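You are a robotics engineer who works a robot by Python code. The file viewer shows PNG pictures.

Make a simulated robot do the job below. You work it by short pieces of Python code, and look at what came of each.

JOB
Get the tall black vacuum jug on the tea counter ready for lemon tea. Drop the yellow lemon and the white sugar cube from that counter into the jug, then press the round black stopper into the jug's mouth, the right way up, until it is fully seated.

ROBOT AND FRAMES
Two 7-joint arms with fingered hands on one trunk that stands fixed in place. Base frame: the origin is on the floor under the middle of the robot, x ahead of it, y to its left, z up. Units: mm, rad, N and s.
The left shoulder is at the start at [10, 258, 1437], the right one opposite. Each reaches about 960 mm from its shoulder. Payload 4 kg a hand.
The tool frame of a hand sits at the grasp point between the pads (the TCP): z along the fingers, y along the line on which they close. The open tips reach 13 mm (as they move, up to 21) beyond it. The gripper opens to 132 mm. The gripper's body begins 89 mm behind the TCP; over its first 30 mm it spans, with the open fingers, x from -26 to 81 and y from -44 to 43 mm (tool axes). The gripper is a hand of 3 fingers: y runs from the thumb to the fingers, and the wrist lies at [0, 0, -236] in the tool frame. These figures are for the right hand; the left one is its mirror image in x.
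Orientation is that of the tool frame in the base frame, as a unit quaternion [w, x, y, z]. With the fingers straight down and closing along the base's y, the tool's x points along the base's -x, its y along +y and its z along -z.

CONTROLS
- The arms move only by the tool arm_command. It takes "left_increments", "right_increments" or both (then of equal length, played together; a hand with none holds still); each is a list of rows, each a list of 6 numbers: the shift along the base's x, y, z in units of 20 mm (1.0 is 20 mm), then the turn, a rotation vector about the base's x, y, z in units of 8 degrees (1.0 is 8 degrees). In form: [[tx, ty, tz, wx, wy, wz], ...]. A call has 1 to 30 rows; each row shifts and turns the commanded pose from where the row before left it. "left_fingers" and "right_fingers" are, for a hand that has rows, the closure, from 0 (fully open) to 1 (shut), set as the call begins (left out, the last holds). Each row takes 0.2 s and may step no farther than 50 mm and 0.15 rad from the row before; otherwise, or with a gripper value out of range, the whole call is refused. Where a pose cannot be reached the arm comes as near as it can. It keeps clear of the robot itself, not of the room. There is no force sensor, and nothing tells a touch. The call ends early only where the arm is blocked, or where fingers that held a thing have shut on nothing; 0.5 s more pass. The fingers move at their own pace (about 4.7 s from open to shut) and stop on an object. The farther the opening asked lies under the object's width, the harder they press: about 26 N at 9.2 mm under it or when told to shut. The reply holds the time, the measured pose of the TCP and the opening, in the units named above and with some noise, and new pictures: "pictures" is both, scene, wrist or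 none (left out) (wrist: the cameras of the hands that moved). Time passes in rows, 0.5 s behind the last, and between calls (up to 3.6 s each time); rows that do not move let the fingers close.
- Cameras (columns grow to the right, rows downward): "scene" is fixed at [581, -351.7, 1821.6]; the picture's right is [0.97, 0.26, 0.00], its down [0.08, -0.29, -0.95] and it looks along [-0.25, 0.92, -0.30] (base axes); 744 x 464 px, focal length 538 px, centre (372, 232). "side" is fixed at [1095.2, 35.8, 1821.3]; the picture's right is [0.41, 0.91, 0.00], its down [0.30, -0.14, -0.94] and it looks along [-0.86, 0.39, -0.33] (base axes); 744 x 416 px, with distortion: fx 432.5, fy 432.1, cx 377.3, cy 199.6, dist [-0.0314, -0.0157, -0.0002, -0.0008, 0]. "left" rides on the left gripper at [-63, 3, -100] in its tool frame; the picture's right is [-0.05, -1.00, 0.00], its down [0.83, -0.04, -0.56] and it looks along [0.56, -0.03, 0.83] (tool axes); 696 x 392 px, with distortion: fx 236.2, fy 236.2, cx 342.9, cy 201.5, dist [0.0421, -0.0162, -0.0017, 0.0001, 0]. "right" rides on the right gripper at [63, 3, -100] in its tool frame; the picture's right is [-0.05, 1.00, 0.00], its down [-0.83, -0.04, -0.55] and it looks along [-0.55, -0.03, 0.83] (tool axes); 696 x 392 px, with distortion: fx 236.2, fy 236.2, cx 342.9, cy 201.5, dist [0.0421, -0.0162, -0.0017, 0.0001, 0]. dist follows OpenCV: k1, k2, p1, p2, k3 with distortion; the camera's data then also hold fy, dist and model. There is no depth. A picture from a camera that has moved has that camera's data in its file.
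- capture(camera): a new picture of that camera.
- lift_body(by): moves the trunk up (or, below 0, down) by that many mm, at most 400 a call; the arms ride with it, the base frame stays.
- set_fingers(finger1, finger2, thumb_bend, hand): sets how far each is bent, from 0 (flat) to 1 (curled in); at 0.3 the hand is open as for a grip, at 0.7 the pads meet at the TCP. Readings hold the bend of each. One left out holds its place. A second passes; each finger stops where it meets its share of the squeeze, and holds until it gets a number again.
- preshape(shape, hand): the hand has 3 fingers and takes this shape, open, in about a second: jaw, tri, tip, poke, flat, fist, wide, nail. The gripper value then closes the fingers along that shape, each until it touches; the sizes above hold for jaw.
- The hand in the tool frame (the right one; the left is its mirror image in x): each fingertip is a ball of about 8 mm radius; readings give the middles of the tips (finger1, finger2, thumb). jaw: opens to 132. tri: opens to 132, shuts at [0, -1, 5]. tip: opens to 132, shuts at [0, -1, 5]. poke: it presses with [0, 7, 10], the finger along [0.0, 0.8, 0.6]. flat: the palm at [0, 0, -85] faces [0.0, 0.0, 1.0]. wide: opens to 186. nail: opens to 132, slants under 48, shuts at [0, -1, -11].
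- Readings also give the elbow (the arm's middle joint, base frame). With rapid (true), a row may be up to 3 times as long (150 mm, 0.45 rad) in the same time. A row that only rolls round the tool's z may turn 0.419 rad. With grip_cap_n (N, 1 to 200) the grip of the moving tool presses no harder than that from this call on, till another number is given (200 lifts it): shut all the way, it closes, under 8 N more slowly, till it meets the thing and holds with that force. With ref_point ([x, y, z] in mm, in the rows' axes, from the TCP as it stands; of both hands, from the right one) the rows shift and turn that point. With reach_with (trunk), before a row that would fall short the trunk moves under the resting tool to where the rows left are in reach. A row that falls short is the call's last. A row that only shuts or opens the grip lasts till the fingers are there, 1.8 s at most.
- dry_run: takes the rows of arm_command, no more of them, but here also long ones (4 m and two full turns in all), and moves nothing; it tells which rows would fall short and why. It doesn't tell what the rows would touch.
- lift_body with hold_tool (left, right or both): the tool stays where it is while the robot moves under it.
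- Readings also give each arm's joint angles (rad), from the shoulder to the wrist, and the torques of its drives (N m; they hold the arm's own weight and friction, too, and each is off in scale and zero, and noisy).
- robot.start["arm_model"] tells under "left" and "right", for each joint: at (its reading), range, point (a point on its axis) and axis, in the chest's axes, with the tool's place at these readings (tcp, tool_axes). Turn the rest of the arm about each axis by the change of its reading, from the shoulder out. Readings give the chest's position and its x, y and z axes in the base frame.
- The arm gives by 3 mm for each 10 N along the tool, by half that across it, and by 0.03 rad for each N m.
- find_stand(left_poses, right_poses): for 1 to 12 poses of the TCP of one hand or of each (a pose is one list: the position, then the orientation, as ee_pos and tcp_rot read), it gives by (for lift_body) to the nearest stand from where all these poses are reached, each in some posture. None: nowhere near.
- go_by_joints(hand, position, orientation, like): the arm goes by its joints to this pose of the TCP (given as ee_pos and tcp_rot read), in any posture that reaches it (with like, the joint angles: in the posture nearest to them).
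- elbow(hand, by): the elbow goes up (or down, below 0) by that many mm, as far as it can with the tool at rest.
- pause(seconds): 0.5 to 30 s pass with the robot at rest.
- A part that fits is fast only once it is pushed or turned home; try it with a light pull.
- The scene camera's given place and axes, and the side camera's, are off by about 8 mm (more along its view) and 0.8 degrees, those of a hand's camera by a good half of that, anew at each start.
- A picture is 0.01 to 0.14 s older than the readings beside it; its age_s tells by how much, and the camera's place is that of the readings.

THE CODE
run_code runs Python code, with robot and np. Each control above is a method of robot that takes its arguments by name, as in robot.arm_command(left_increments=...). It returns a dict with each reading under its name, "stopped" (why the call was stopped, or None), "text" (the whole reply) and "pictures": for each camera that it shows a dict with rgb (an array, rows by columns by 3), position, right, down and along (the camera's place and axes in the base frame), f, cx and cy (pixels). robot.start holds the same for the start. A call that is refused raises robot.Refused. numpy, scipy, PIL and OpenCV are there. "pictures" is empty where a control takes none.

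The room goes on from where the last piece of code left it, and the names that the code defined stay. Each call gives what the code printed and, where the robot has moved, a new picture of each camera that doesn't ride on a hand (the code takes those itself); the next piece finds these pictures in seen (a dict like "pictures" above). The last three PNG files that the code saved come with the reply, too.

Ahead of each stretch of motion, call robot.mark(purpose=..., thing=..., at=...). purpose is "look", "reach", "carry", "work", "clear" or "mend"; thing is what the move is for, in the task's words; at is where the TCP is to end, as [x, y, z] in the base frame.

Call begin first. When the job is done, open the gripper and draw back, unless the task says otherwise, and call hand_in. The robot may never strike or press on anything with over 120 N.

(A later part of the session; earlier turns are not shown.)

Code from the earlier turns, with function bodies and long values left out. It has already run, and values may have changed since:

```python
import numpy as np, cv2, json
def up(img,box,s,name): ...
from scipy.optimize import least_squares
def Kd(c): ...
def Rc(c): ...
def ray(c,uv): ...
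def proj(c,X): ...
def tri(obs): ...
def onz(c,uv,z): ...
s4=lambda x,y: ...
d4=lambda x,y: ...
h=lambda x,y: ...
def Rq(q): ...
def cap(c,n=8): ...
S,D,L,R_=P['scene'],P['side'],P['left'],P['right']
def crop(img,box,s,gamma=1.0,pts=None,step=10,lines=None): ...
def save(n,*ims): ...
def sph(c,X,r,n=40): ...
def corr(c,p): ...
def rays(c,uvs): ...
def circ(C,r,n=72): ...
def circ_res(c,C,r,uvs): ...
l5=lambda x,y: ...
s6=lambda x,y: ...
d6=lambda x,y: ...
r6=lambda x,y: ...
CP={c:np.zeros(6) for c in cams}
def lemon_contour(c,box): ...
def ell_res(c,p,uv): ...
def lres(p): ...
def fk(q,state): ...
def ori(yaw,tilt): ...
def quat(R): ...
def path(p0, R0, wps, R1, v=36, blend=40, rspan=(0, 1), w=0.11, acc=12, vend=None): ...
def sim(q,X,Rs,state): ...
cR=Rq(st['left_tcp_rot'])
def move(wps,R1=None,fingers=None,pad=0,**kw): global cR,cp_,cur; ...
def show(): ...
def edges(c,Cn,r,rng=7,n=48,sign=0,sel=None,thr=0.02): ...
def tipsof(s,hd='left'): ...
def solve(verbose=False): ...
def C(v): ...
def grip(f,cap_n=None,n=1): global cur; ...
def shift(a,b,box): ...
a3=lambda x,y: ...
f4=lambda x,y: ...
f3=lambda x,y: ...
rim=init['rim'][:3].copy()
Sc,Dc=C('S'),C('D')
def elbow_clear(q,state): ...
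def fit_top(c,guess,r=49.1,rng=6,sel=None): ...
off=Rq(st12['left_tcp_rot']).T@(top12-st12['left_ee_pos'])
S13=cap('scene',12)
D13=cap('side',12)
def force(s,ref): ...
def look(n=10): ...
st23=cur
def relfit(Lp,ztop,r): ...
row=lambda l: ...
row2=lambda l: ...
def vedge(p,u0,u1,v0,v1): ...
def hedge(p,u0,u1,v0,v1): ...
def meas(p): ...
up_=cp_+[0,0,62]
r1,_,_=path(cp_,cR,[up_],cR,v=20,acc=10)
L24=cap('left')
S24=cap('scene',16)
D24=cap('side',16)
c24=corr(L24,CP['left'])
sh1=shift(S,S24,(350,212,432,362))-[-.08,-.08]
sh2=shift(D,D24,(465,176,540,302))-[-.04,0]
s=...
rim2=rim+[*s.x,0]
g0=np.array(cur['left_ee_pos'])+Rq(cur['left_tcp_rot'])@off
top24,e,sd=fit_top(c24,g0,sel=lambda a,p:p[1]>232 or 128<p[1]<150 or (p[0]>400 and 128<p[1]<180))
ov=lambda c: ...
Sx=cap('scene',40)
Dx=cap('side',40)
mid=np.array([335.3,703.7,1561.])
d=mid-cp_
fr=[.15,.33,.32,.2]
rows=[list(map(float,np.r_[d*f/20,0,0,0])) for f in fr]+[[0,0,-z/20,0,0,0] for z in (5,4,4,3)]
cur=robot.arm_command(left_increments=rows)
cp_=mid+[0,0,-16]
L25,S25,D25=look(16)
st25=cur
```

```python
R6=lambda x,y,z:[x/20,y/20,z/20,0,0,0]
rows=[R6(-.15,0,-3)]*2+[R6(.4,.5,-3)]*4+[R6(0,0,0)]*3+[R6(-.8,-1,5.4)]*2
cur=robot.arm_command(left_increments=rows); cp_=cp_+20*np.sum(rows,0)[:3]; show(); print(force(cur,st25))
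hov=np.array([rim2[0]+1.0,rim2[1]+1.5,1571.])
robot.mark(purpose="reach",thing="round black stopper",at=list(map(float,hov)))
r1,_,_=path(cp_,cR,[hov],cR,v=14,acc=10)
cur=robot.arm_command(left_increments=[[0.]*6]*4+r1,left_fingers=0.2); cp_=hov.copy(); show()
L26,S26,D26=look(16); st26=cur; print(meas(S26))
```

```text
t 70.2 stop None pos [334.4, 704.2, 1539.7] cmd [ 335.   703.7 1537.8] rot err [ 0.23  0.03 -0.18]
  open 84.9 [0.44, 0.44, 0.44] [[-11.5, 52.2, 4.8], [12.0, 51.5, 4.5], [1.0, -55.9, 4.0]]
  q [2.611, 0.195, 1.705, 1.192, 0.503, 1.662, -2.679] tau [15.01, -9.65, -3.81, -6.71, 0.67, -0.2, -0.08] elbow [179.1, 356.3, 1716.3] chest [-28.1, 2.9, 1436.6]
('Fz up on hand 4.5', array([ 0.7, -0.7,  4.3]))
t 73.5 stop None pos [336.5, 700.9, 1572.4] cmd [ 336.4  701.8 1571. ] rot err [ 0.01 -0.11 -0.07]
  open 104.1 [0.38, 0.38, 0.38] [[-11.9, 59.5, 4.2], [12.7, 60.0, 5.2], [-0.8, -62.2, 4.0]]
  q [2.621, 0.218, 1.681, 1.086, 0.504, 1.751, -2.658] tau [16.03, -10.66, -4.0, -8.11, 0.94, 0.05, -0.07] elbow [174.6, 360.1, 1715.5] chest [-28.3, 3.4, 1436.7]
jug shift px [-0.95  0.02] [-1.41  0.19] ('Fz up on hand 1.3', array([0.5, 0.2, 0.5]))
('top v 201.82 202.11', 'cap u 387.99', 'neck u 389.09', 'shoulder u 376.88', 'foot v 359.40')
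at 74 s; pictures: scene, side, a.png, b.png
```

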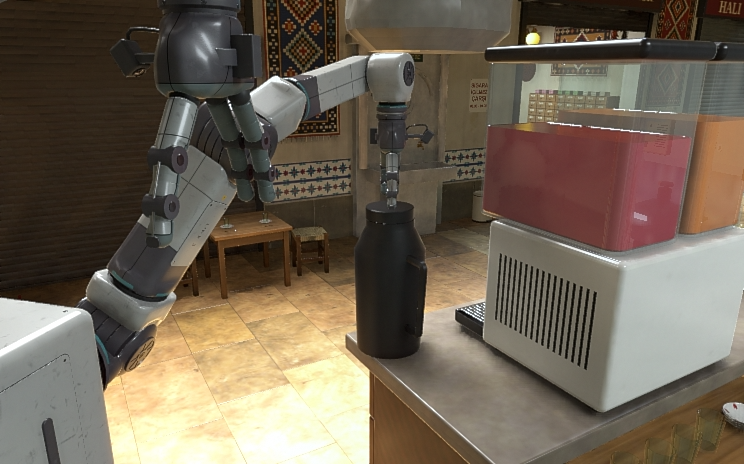

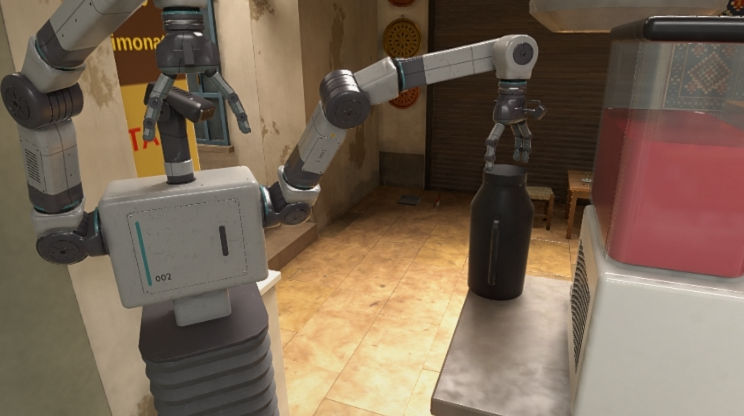

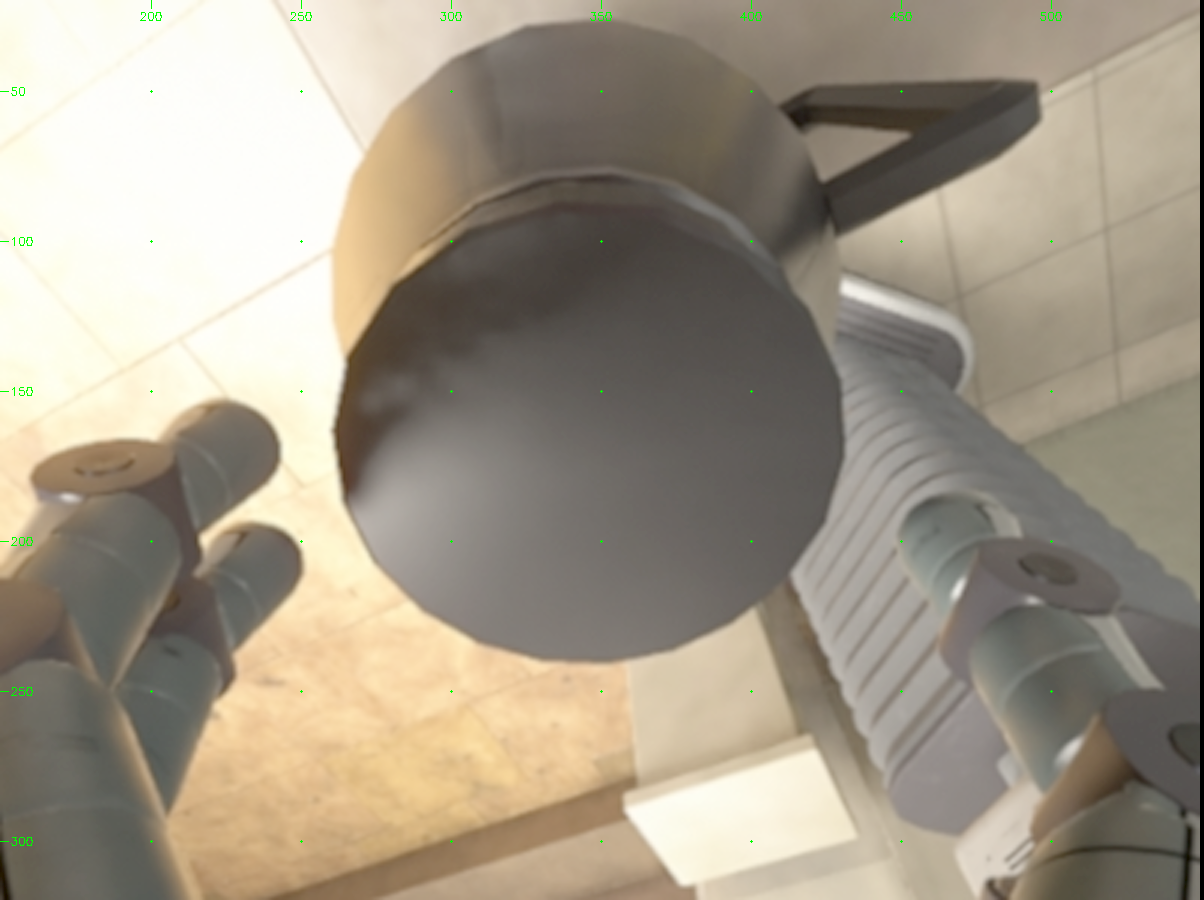

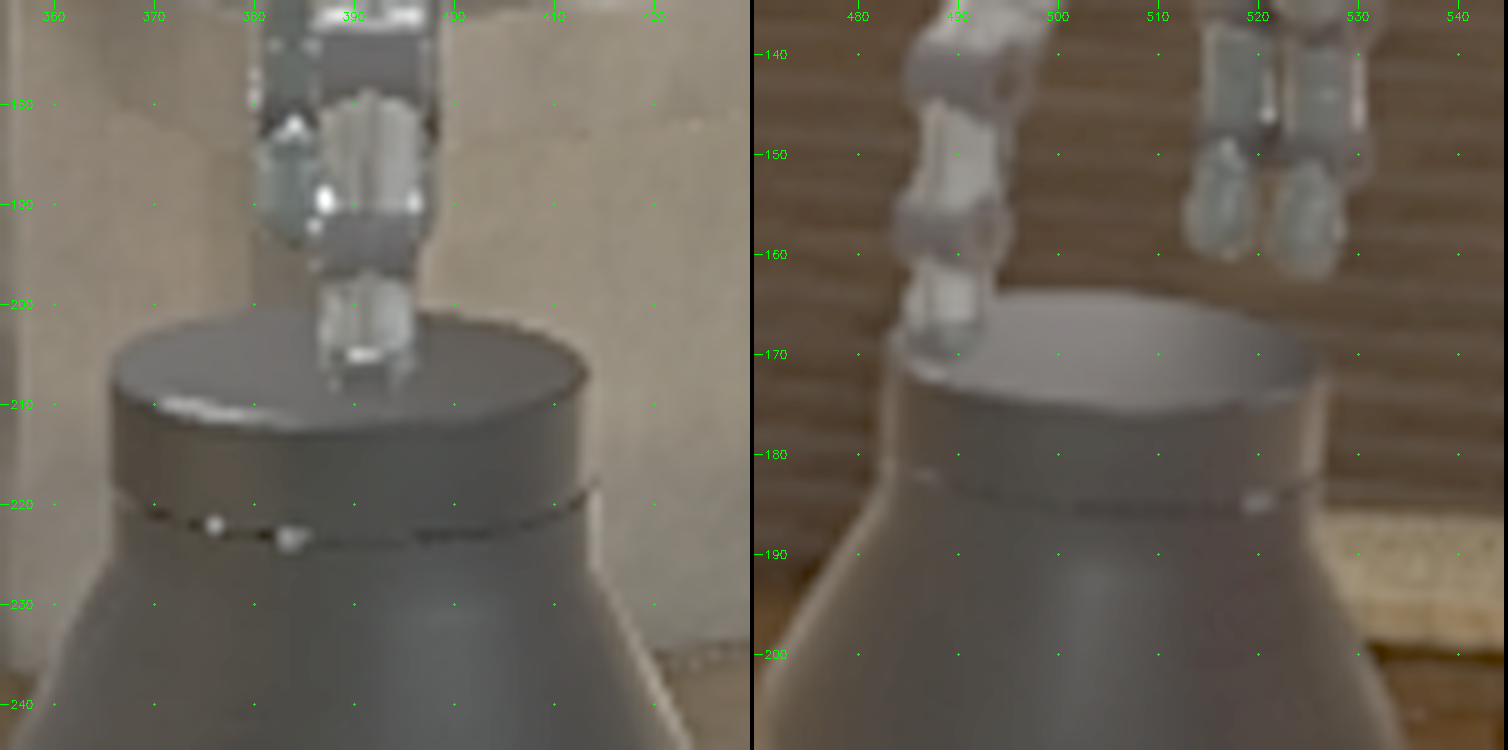

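```python
robot.mark(purpose="work",thing="round black stopper",at=[float(rim2[0]),float(rim2[1]),1563.])
rows=[R6(0,0,0)]*9+[R6(0,0,-4.5)]*2+[R6(.72,.9,-4.9)]*7
cur=robot.arm_command(left_increments=rows,left_fingers=0.62); cp_=cp_+20*np.sum(rows,0)[:3]; show()
L27,S27,D27=look(16); st27=cur; print(meas(S27))
```

```text
t 78.8 stop None pos [337.0, 696.6, 1561.5] cmd [ 341.5  708.1 1527.7] rot err [ 0.9  -0.69 -0.41]
  open 50.7 [0.55, 0.56, 0.54] [[-12.5, 33.1, 4.4], [12.4, 33.2, 3.1], [0.0, -30.9, 2.3]]
  q [2.604, 0.223, 1.695, 1.114, 0.52, 1.703, -2.667] tau [-9.27, 10.41, 3.92, 10.82, -2.76, -0.51, 0.02] elbow [178.4, 362.5, 1713.4] chest [-33.7, -5.9, 1435.2]
jug shift px [-0.91  0.04] [-1.38  0.25] ('Fz up on hand 63.7', array([-1.3, -2.9, 60.2]))
('top v 201.68 202.37', 'cap u 388.07', 'neck u 389.22', 'shoulder u 384.01', 'foot v 359.43')
at 79 s; pictures: scene, side, a.png, b.png
```

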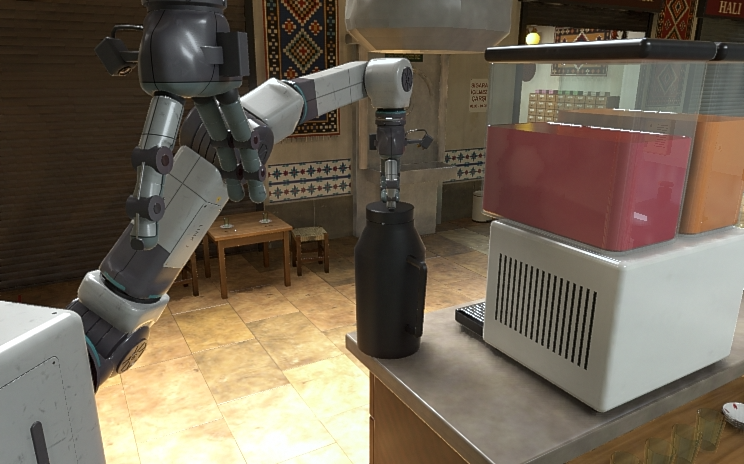

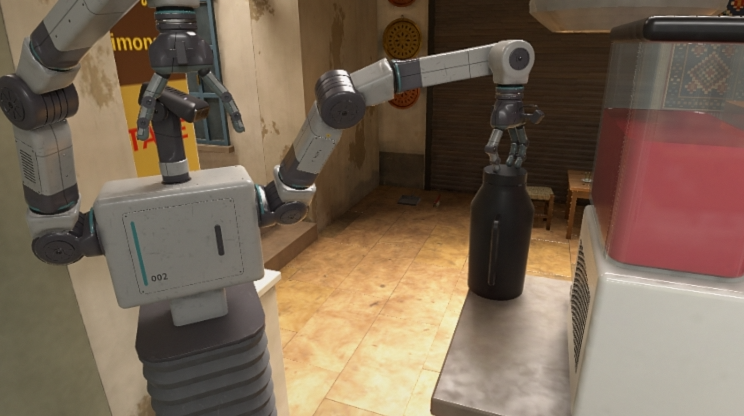

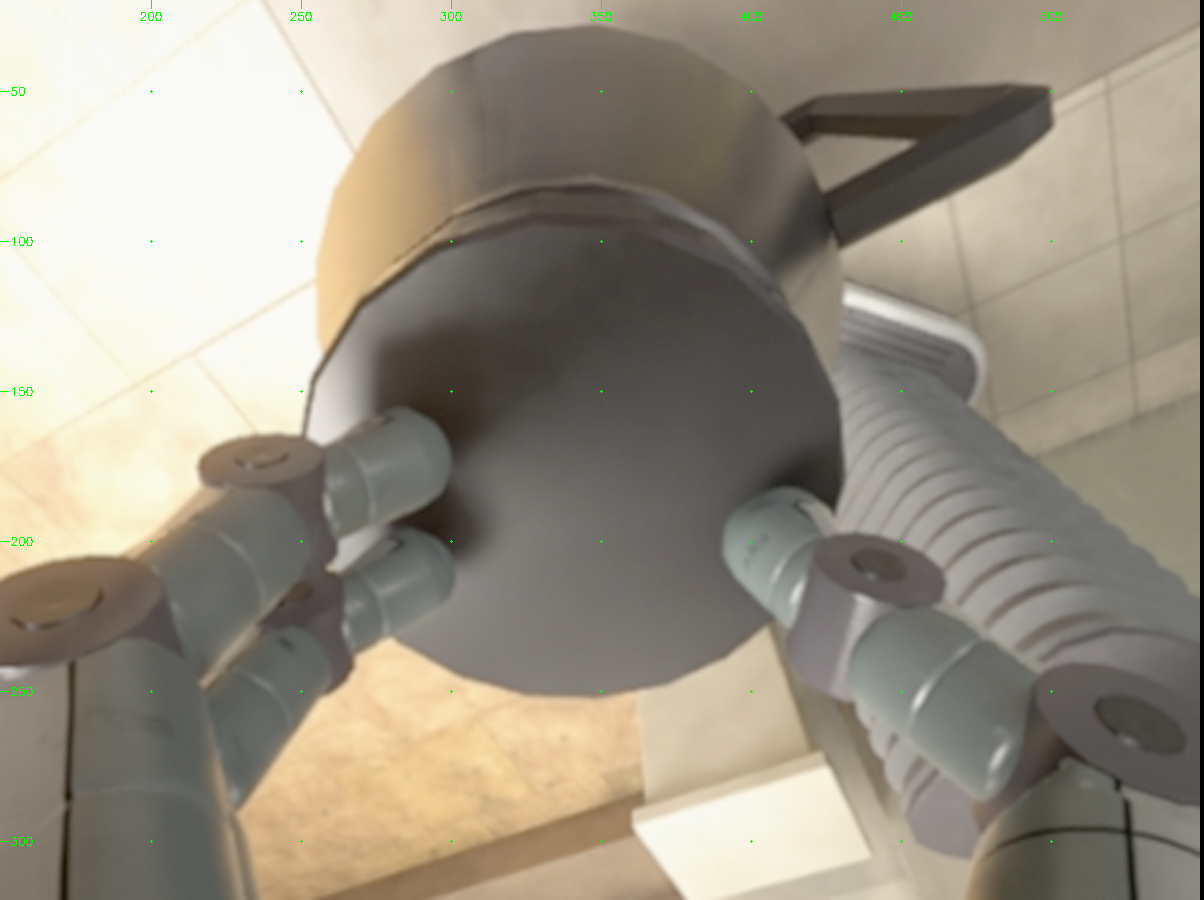

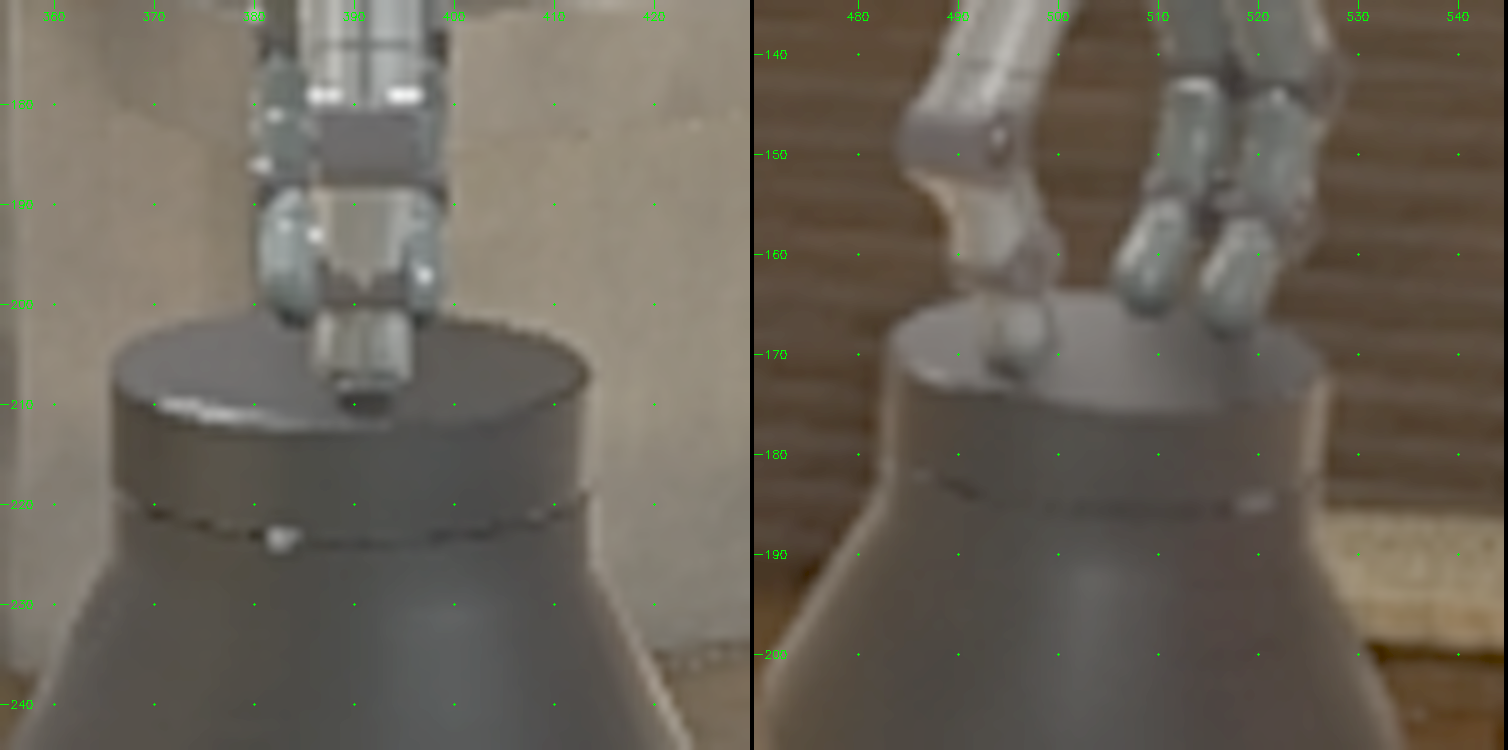

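```python
end=np.array([325.,560.,1645.])
robot.mark(purpose="clear",thing="round black stopper",at=list(map(float,end)))
rows=[R6(-.72*7/5,-.9*7/5,4.9*7/5)]*5+[R6(0,0,10),R6(0,0,12)]
cur=robot.arm_command(left_increments=rows); cp_=cp_+20*np.sum(rows,0)[:3]
move([cp_+[-3,-25,35],end],fingers=0.0,v=22,acc=9,blend=35)
L28,S28,D28=look(16); print(meas(S28))
save('a.png',crop(L28['rgb'],(0,0,696,392),2,.7,step=0))
print('dispenser shift',shift(S,S28,(490,220,700,340)))
```

```text
t 83.3 stop None pos [323.7, 557.8, 1647.0] cmd [ 325.  560. 1645.] rot err [ 0.    0.   -0.05]
  open 132.0 [0.3, 0.3, 0.3] [[-13.0, 73.7, 4.8], [12.1, 73.9, 4.9], [-0.1, -74.6, 3.9]]
  q [2.728, -0.134, 1.691, 1.314, 0.452, 1.874, -2.604] tau [14.99, -5.62, -3.99, -8.05, 0.88, 0.08, -0.05] elbow [150.4, 241.7, 1748.2] chest [-27.5, 2.3, 1435.5]
jug shift px [-0.92  0.  ] [-1.38  0.15] ('Fz up on hand 7.2', array([ 0.5, -0.1,  3.4]))
('top v 201.76 202.29', 'cap u 388.23', 'neck u 389.20', 'shoulder u 368.40', 'foot v 359.41')
dispenser shift [-0.02  0.03]
at 83 s; pictures: scene, side, b.png, a.png
```

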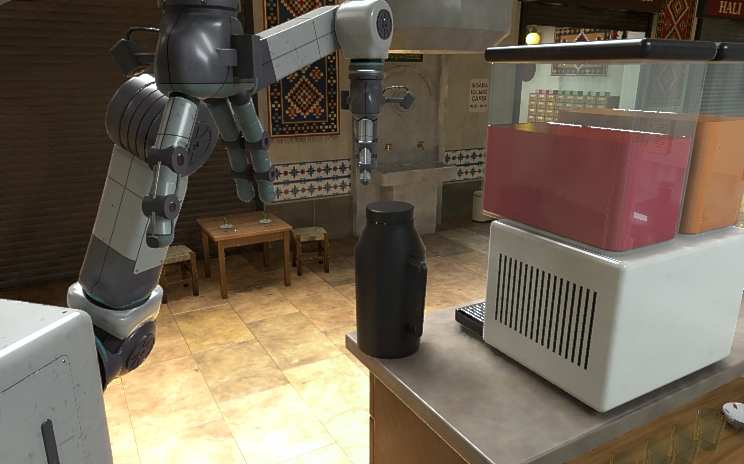

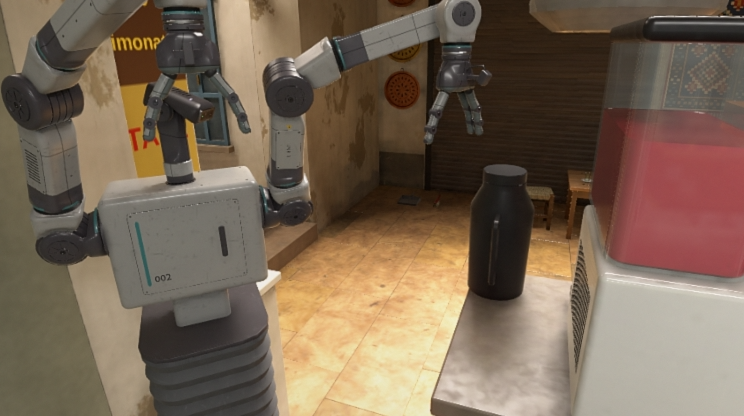

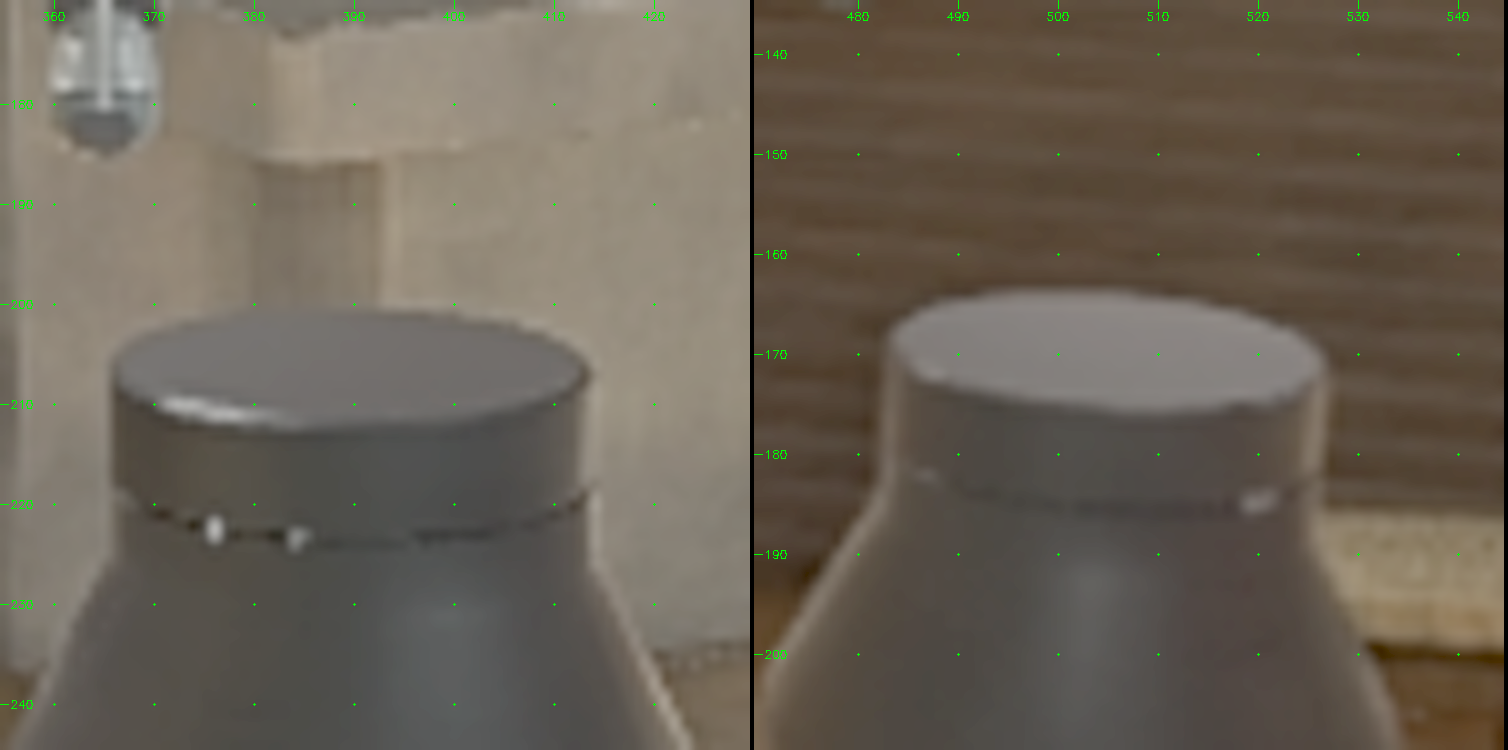

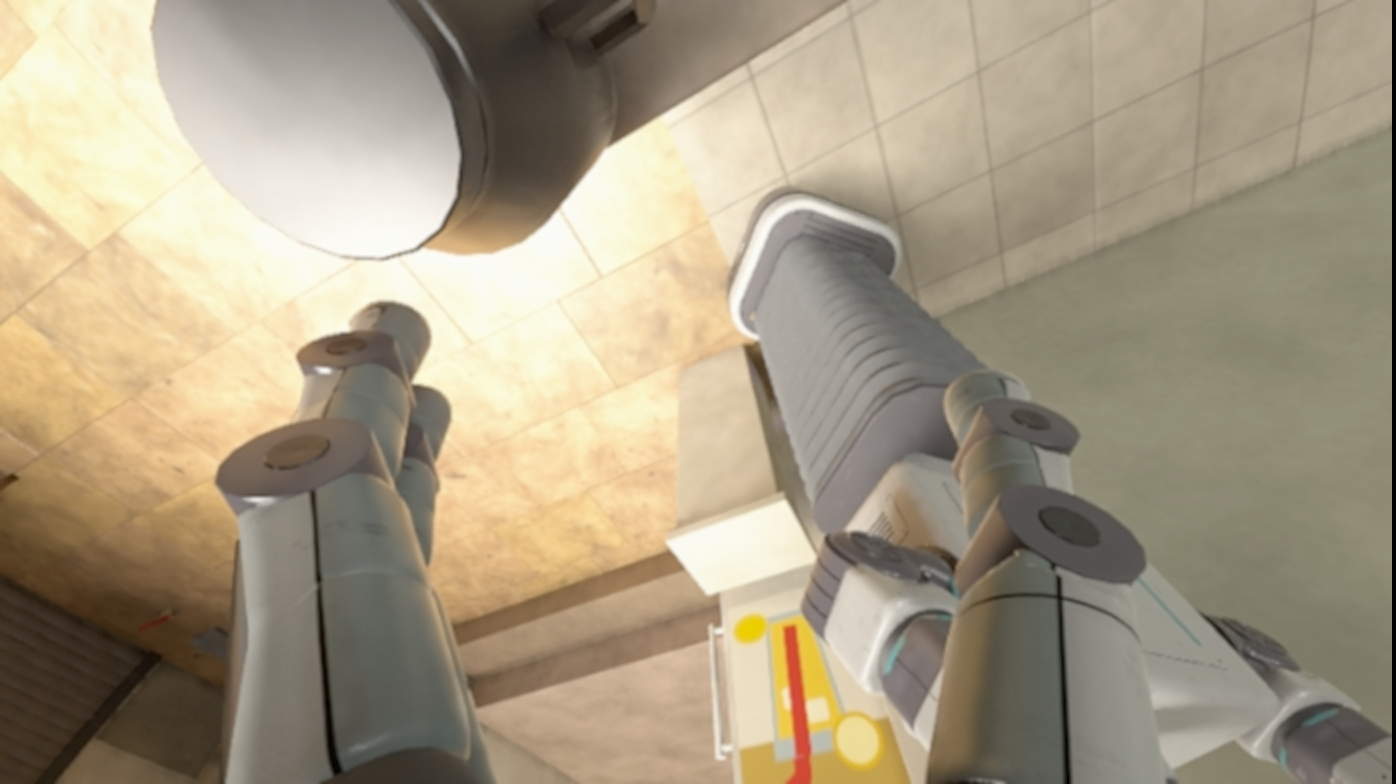

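Request:
hand_in()

```text
Handed in.
```

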